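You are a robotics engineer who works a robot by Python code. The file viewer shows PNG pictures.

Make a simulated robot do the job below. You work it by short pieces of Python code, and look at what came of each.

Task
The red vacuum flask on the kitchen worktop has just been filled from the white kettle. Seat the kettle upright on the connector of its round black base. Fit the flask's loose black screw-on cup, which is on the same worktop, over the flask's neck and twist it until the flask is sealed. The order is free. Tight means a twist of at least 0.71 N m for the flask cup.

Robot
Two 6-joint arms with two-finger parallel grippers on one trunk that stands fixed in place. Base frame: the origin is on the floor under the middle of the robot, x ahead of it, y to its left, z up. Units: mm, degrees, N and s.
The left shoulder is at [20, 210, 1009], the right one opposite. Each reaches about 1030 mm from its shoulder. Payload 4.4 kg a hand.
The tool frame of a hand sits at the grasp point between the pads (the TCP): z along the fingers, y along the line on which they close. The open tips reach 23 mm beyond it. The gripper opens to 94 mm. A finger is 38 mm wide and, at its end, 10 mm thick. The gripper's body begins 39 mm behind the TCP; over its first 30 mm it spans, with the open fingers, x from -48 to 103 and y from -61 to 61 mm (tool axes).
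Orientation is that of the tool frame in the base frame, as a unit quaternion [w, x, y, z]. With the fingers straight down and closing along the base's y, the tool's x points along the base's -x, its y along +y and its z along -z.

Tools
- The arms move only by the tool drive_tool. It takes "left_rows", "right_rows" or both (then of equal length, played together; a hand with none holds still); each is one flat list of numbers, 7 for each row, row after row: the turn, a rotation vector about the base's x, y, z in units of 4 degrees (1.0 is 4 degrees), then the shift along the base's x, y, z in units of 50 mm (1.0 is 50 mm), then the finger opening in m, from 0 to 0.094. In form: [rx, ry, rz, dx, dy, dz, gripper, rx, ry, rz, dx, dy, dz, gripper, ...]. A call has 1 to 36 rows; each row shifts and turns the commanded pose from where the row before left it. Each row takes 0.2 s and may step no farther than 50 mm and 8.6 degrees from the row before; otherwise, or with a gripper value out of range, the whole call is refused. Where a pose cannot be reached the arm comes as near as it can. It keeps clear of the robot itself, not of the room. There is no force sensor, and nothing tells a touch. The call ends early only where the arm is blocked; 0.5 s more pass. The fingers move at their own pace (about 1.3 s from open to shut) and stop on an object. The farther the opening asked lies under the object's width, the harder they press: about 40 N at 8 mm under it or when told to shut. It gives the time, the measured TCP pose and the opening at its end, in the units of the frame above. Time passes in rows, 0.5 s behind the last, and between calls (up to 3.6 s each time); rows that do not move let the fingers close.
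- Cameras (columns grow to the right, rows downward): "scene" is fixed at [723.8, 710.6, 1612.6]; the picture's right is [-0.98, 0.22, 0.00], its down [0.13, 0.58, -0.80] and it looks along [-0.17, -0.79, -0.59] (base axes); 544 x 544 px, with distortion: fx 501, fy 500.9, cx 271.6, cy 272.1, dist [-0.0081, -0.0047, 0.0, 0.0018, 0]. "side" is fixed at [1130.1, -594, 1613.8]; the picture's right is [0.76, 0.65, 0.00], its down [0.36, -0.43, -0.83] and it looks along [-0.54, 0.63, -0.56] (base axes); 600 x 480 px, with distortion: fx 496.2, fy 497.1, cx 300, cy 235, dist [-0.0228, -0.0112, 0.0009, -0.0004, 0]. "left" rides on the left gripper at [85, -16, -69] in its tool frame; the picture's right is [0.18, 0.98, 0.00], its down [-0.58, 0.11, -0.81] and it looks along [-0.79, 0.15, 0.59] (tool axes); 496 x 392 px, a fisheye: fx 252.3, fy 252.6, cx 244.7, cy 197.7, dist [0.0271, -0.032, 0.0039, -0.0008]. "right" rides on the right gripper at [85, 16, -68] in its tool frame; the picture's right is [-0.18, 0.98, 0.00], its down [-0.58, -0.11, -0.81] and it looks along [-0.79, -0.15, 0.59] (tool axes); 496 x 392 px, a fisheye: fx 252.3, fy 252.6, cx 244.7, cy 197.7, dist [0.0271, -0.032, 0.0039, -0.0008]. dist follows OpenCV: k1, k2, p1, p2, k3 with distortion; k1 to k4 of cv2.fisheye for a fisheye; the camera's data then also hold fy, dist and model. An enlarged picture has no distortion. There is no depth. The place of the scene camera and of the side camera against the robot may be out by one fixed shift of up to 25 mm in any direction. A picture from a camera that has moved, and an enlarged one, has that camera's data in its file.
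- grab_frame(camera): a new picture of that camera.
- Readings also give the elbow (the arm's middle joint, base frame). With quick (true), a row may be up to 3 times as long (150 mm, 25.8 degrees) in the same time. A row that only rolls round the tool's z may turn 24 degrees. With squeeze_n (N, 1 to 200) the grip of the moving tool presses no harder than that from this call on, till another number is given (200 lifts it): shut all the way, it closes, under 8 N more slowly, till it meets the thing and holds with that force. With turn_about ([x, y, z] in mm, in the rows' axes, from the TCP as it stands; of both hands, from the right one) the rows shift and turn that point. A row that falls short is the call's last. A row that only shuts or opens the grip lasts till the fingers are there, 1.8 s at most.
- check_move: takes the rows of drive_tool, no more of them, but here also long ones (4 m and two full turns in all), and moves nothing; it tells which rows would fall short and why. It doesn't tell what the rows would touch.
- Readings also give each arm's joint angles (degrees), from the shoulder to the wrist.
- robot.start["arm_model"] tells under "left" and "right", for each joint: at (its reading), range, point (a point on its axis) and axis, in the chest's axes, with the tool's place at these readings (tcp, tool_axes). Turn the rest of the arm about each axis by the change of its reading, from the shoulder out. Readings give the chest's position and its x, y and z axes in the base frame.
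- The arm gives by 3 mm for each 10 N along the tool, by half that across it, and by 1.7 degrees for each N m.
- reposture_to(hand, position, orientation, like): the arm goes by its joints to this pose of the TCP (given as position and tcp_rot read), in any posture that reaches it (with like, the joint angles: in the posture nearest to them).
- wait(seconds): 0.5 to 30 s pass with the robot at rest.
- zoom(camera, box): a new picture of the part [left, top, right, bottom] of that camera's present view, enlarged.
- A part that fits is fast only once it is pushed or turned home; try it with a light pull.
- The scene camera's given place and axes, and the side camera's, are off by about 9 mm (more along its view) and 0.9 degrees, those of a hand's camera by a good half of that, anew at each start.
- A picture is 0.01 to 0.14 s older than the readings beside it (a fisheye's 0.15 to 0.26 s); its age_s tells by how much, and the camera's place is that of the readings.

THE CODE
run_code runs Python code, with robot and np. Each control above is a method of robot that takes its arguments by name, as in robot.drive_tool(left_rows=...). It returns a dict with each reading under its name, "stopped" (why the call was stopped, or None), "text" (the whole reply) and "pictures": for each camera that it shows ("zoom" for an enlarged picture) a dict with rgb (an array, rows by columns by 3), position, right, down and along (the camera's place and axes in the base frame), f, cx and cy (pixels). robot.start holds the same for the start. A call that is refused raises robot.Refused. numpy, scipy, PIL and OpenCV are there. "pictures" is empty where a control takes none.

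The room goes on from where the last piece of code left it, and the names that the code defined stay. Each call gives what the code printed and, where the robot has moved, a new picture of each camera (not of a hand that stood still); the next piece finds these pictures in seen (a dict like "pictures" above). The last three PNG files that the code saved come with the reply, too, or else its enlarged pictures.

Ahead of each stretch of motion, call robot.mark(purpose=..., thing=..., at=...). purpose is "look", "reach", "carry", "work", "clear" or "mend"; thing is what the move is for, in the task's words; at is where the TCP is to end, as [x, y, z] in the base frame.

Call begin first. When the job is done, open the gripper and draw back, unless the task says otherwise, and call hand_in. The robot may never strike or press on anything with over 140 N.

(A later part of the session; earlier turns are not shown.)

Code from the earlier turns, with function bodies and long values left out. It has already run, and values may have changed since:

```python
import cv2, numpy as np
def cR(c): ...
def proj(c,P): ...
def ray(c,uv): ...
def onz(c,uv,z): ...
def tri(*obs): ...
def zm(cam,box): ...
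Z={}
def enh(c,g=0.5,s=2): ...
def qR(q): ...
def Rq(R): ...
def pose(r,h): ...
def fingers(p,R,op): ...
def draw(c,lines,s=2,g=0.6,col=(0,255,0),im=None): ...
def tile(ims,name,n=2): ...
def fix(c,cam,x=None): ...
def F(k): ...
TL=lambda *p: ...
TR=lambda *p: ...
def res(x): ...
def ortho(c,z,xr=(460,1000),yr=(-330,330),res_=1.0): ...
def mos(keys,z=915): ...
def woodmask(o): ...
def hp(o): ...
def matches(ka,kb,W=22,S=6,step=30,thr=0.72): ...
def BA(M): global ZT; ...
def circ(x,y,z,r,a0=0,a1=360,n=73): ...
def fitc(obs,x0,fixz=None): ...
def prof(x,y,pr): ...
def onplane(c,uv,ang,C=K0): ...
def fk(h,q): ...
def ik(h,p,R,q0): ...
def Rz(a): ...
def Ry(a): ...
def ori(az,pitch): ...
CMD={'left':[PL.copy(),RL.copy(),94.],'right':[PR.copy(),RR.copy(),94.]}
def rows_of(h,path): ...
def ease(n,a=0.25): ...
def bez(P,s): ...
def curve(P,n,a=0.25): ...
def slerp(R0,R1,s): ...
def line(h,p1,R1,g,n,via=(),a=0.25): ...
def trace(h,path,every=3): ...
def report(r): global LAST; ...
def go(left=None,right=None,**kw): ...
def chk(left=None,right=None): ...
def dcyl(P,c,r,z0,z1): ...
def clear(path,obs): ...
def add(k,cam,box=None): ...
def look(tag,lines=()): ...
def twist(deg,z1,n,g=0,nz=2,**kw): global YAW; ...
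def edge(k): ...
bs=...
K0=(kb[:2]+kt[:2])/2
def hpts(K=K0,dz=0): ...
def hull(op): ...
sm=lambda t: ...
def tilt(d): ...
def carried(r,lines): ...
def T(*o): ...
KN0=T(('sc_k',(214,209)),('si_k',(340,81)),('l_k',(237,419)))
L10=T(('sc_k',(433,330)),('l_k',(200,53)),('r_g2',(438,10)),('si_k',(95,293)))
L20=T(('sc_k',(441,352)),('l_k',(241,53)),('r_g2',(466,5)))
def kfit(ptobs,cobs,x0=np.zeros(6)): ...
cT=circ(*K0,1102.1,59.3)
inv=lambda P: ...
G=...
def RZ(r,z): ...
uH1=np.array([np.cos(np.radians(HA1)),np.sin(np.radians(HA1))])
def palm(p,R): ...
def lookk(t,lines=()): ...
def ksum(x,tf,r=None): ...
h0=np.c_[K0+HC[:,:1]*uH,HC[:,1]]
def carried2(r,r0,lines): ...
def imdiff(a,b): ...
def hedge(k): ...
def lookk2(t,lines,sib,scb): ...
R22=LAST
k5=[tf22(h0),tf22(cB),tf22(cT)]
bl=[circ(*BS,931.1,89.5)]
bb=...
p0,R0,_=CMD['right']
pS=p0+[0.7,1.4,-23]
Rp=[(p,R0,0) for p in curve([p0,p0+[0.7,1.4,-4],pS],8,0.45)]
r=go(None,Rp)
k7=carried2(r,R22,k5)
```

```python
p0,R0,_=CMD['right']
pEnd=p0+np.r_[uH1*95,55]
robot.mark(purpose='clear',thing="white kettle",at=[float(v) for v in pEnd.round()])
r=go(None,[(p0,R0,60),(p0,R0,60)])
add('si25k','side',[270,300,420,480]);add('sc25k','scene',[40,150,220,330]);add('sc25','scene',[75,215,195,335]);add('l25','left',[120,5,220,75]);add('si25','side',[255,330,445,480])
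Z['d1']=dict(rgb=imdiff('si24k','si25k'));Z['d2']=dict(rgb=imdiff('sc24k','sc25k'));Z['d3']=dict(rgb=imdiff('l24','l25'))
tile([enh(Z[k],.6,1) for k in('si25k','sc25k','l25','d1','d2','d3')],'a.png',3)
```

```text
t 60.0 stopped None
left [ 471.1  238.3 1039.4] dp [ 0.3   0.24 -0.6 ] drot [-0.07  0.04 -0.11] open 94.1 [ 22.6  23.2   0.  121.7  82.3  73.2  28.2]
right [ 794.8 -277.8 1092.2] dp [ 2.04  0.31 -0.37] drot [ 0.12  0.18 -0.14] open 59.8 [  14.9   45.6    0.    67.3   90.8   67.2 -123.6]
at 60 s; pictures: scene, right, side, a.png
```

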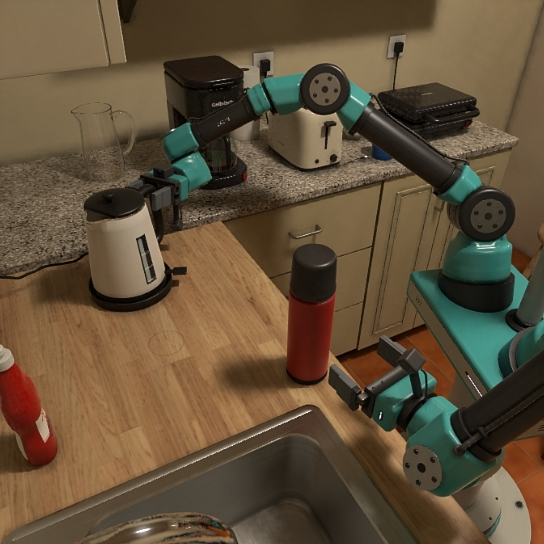

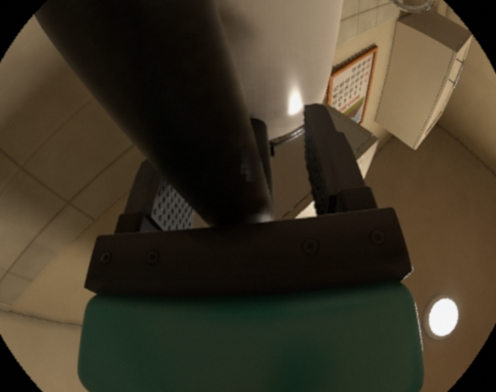

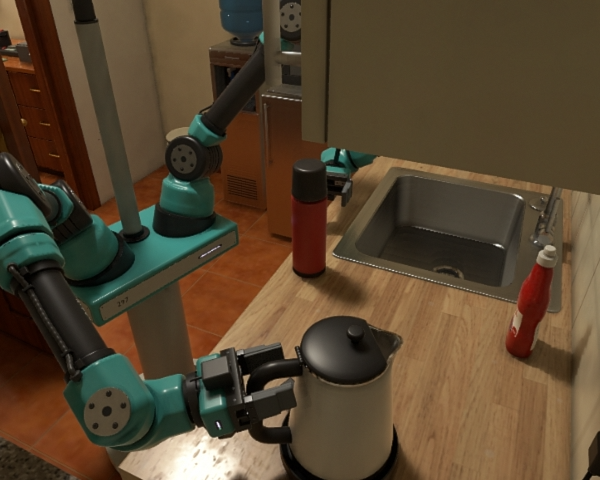

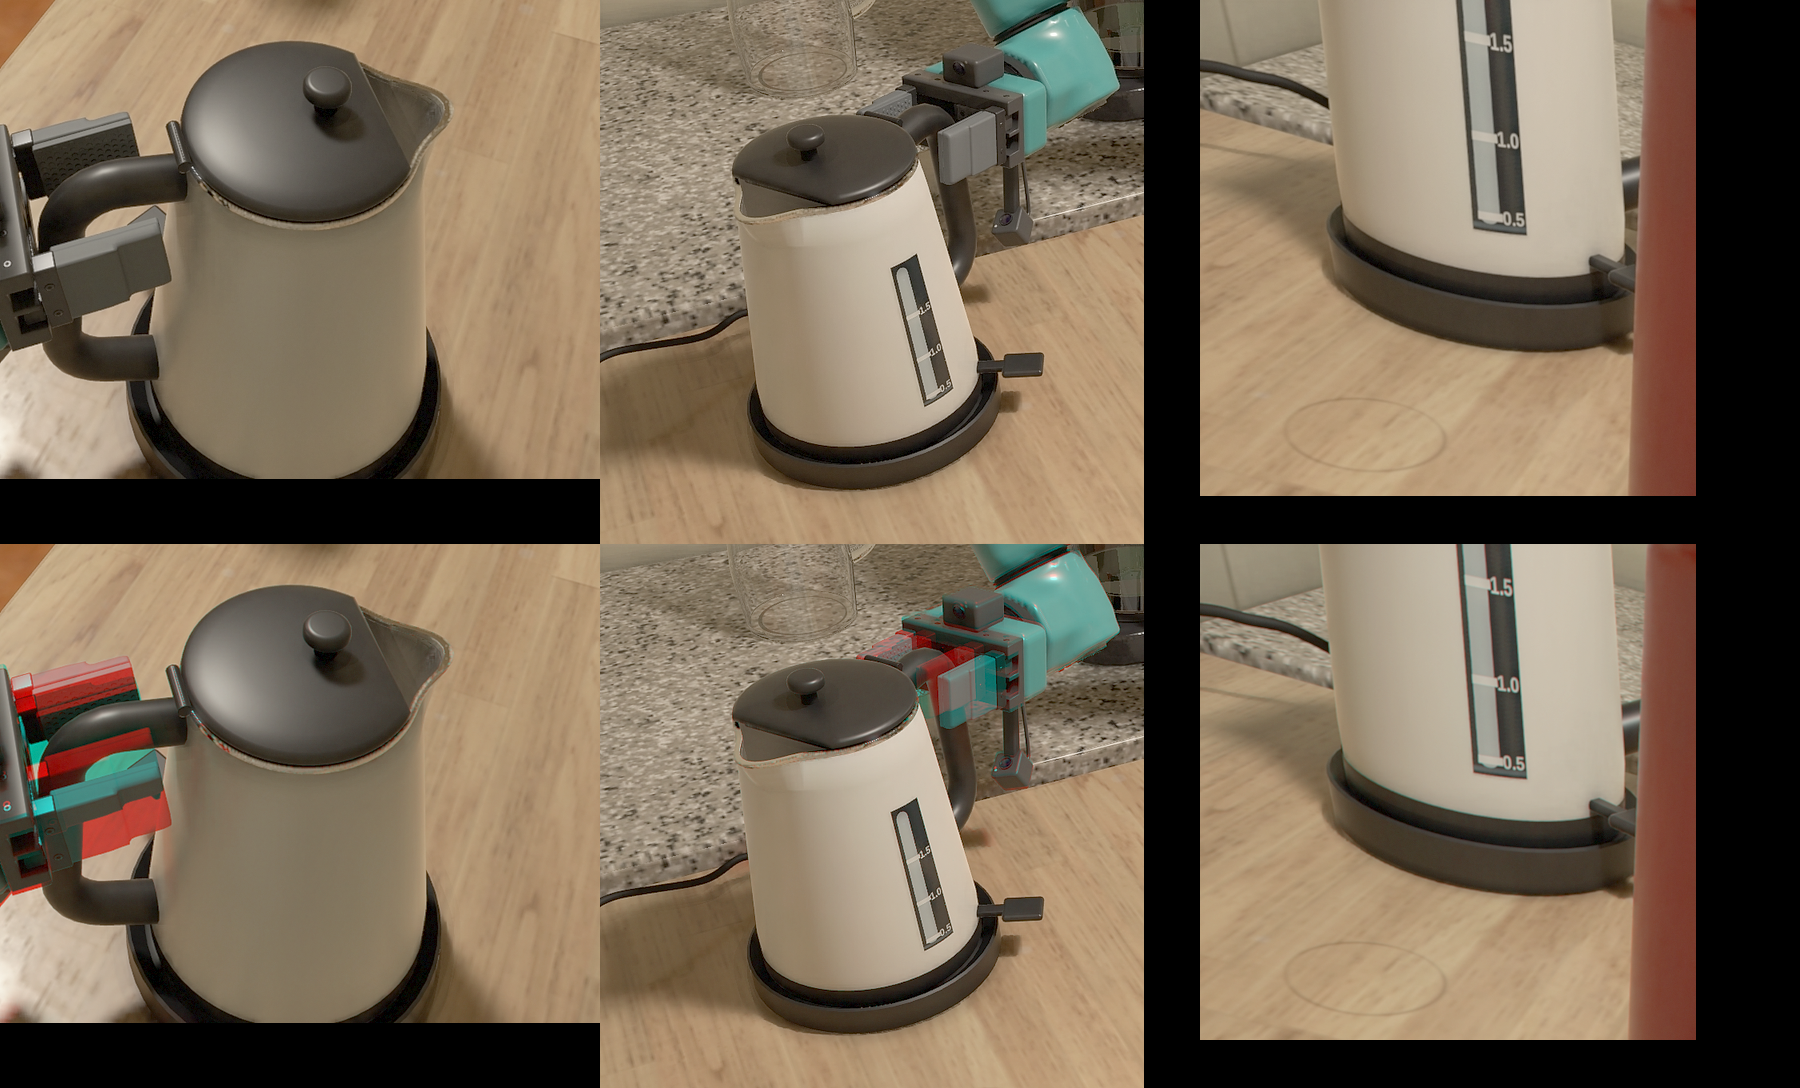

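```python
x25,tf25=kfit([('si25k',KN0,(327,85)),('sc25k',KN0,(205,133)),('sc25k',L10,(442,353)),('sc25k',L20,(443,375)),('sc25k',G[0],(291,268)),('sc25k',G[1],(317,254)),('sc25k',G[2],(324,406)),('sc25k',G[3],(353,388))],
 [('si25k',cT,[(230,210),(310,229),(380,210)]),('sc25k',cT,[(270,199),(305,181)]),('si24',circ(*K0,923,77.5),[(220,470),(160,440),(120,392),(320,470),(385,432),(420,385)]),('sc24',circ(*K0,923,77.5),[(215,376),(150,367),(100,338),(300,360),(380,313)])],[23,-377,17,0,0,-18])
ksum(x25,tf25);print('base',bs,bb)
print('knob',T(('si25k',(327,85)),('sc25k',(205,133))),KN0)
Rp=line('right',pEnd,R0,94,10,via=[p0+np.r_[uH1*70,5]]);Rp=[(p,R,60 if i<3 else 94) for i,(p,R,_) in enumerate(Rp)]
trace('right',Rp);print(robot.check_move(right_rows=rows_of('right',Rp))['text'])
print('coffee maker top',onz(F('scene0'),(215,85),1200),onz(F('scene0'),(215,85),1150))
```

```text
pose [  21.32 -375.56   17.66    0.14    0.61  -20.64] centre [ 848.38 -198.71  927.46] rms 1.7735332661609353
foot centre [ 848.4  -198.72  929.41] z range 928.6 930.3 lean fwd 0.14 lean side 0.61
base [ 849.84 -200.83  931.12   89.51] [ 850.03 -201.55  931.67   89.68]
[ 858.51 -188.91 1149.63] [0.2, 0.2]
knob [ 858.51 -188.91 1149.63] [ 830.21  190.21 1132.6 ]
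right max step 14.620173721855878 0.0
0 [ 790. -281. 1093.] [  15.   45.    0.   68.   91.   68. -124.] 0.0 elb [ 369. -401. 1259.] wr [ 687. -423. 1068.]
3 [ 768. -312. 1101.] [  18.   43.    0.   70.   89.   70. -124.] 0.0 elb [ 350. -417. 1271.] wr [ 665. -454. 1076.]
6 [ 746. -342. 1124.] [  20.   39.    0.   72.   88.   72. -122.] 0.0 elb [ 328. -429. 1288.] wr [ 643. -483. 1099.]
9 [ 737. -355. 1148.] [  20.   37.    0.   72.   87.   73. -119.] 0.0 elb [ 314. -431. 1301.] wr [ 633. -496. 1122.]
every row is in reach
coffee maker top [ 594.44 -670.6  1200.  ] [ 579.38 -837.45 1150.  ]
at 60 s; pictures: scene, side
```

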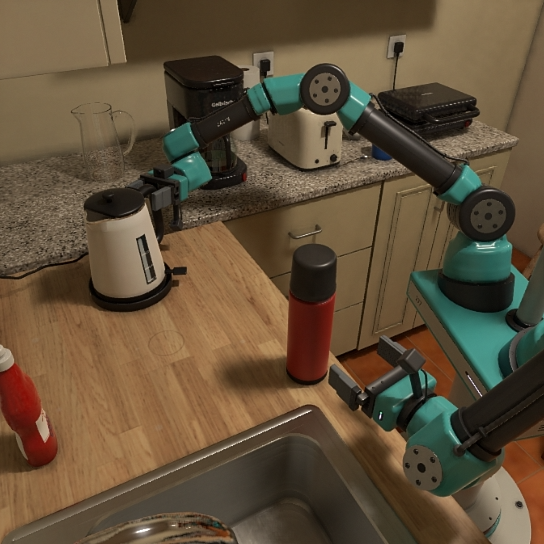

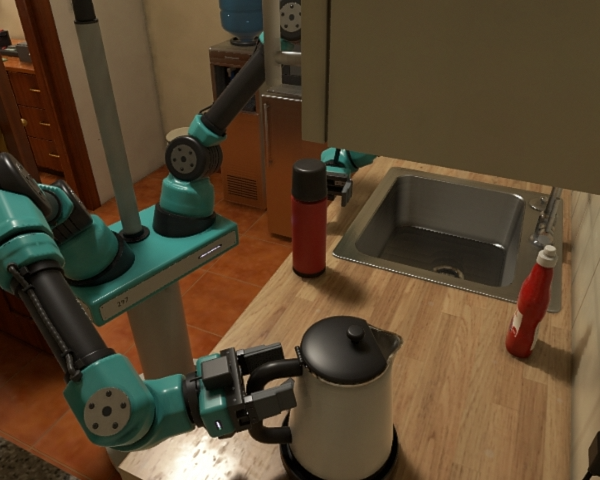

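```python
pEnd=p0+np.array([-95,-60,75.])
Rp=line('right',pEnd,R0,94,11,via=[p0+np.r_[uH1*85,3]]);Rp=[(p,R,60 if i<2 else 94) for i,(p,R,_) in enumerate(Rp)]
hk=tf25(h0);hk=np.concatenate([np.linspace(a,b,5) for a,b in zip(hk[:-1],hk[1:])])
print([round(np.linalg.norm((p+hull(60)@R.T)[:,None]-hk[None],axis=2).min()-12) for p,R,g in Rp]);trace('right',Rp)
robot.mark(purpose='clear',thing="white kettle",at=[float(v) for v in pEnd.round()])
r=go(None,Rp)
add('si26k','side',[270,300,420,480]);add('sc26k','scene',[40,150,220,330]);add('sc26f','scene',[235,235,395,395]);add('si26f','side',[230,150,400,290])
Z['d1']=dict(rgb=imdiff('si25k','si26k'));Z['d2']=dict(rgb=imdiff('scene0','scene0'))
add('scF','scene');Z['d2']=dict(rgb=imdiff('scene0','scF'))
tile([enh(Z[k],.6,1) for k in('si26k','sc26k','sc26f','si26f','d1','d2')],'a.png',3)
```

```text
[-4, 5, 15, 18, 18, 24, 35, 47, 59, 66, 69]
right max step 16.975883867217085 0.0
0 [ 790. -282. 1093.] [  15.   45.    0.   68.   91.   68. -124.] 0.0 elb [ 369. -401. 1259.] wr [ 687. -423. 1068.]
3 [ 762. -314. 1101.] [  18.   42.    0.   71.   90.   70. -124.] 0.0 elb [ 346. -419. 1274.] wr [ 658. -455. 1076.]
6 [ 726. -336. 1129.] [  20.   37.    0.   76.   89.   72. -124.] 0.0 elb [ 313. -429. 1303.] wr [ 623. -477. 1104.]
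9 [ 700. -339. 1164.] [  20.   32.    0.   80.   88.   72. -122.] 0.0 elb [ 283. -428. 1331.] wr [ 597. -480. 1139.]
10 [ 698. -338. 1168.] [  20.   31.    0.   80.   88.   72. -122.] 0.0 elb [ 280. -427. 1334.] wr [ 594. -480. 1142.]
t 62.7 stopped None
left [ 471.   238.3 1039.4] dp [ 0.2   0.24 -0.6 ] drot [-0.07  0.04 -0.11] open 94.1 [ 22.6  23.2   0.  121.7  82.3  73.2  28.2]
right [ 698.  -337.8 1166.3] dp [ 0.24  0.31 -1.27] drot [ 0.12  0.18 -0.14] open 94.1 [  19.7   31.1    0.    80.2   88.4   71.7 -121.9]
at 63 s; pictures: scene, right, left, side, a.png
```

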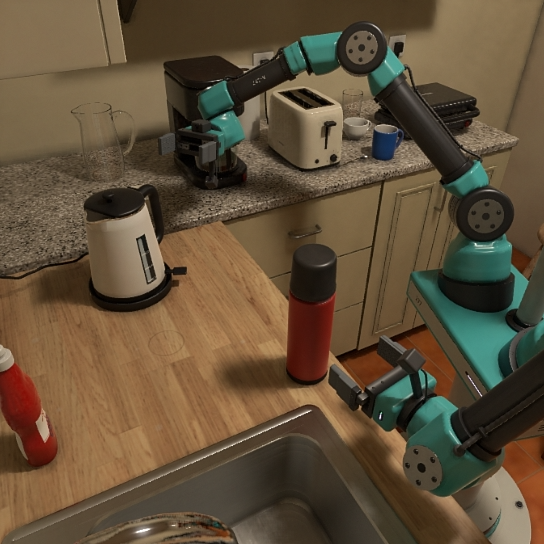

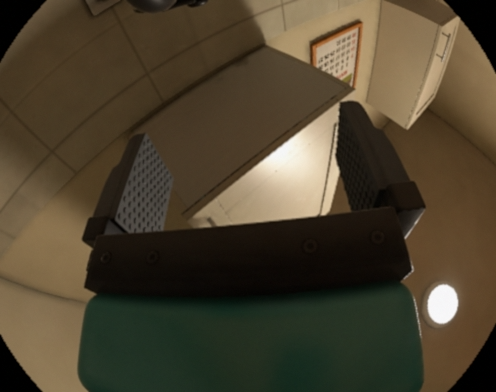

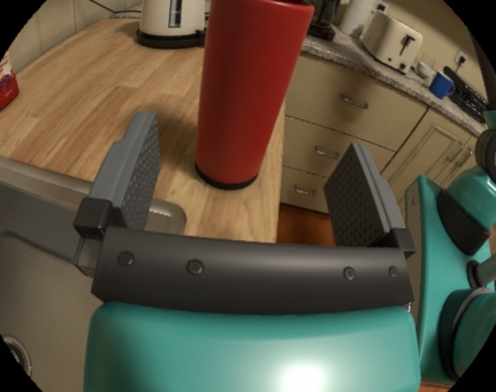

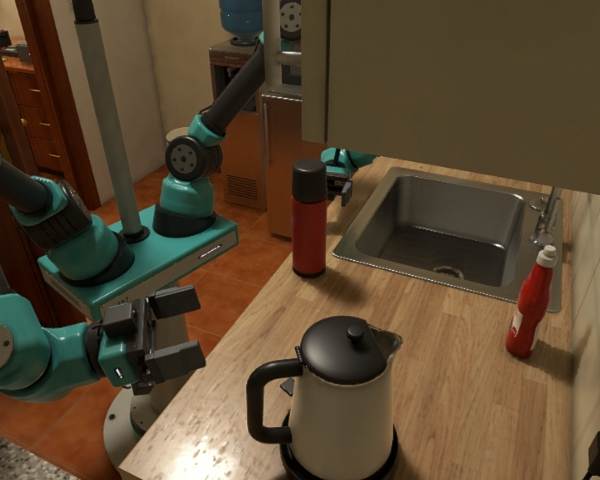

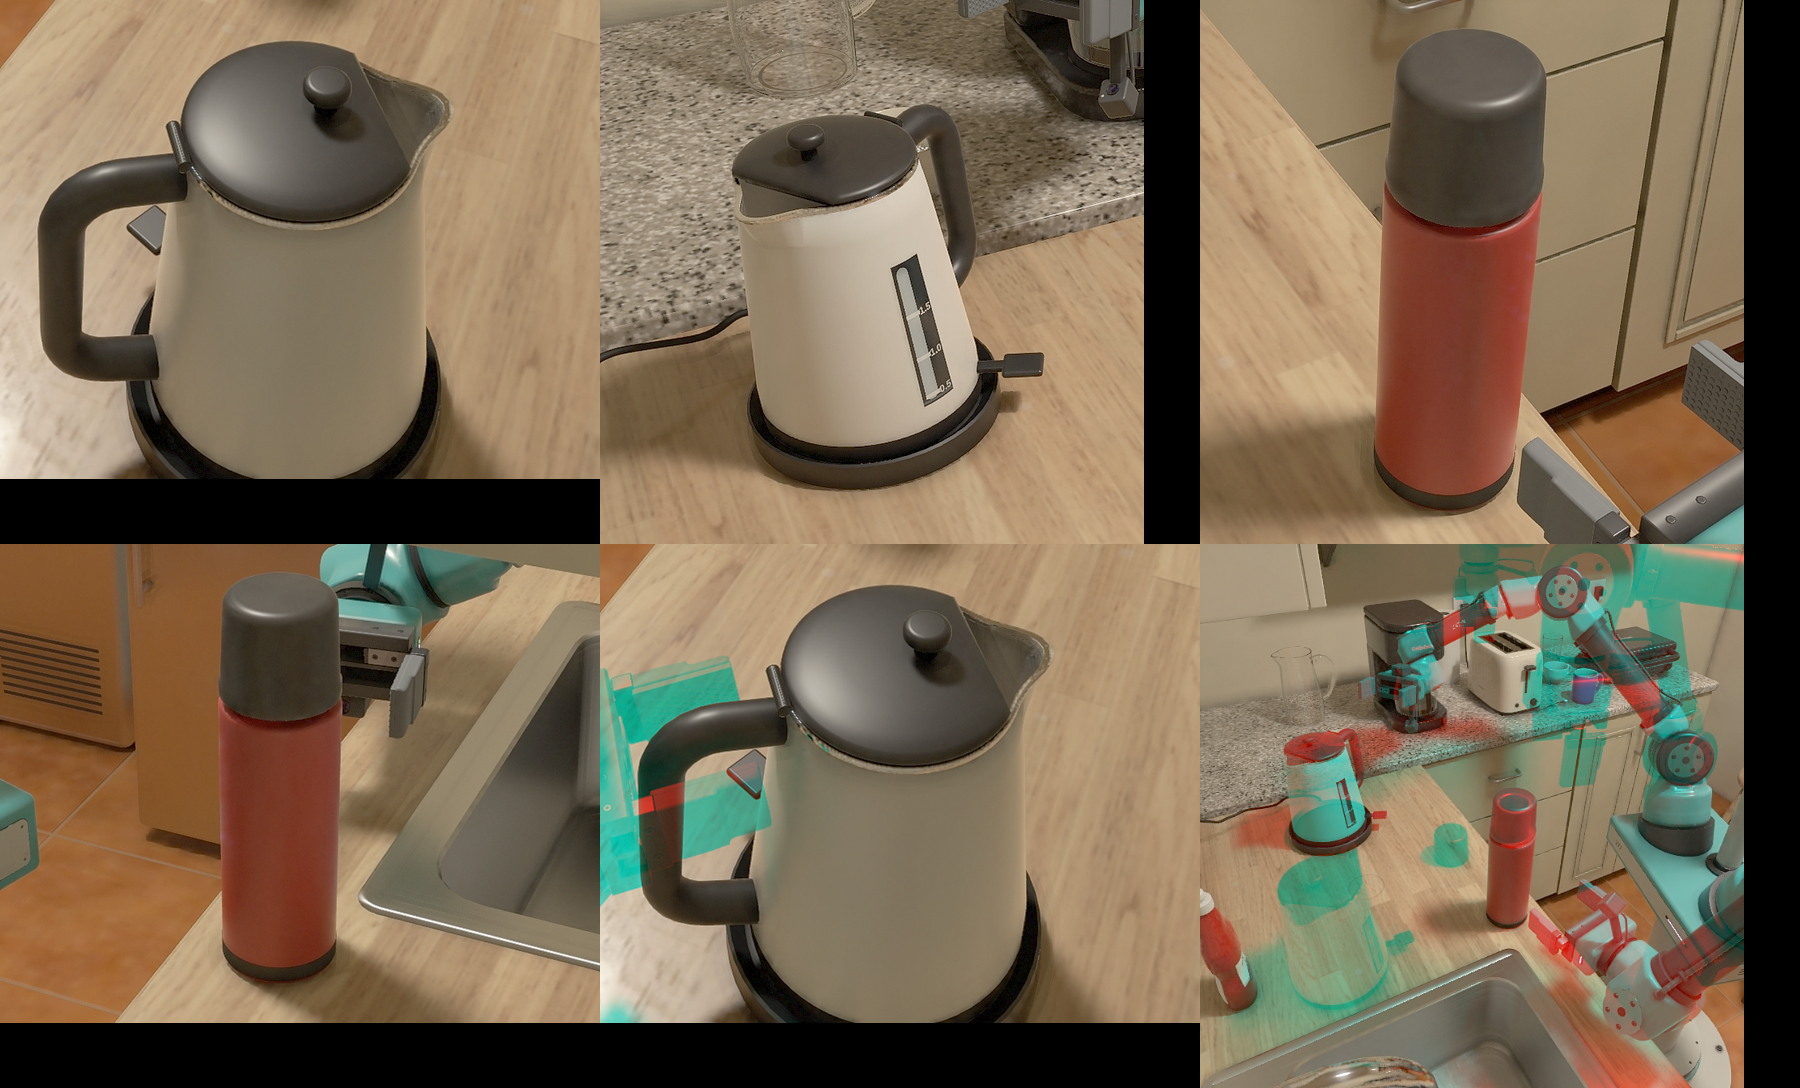

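Request:
hand_in()

```text
Handed in.
```

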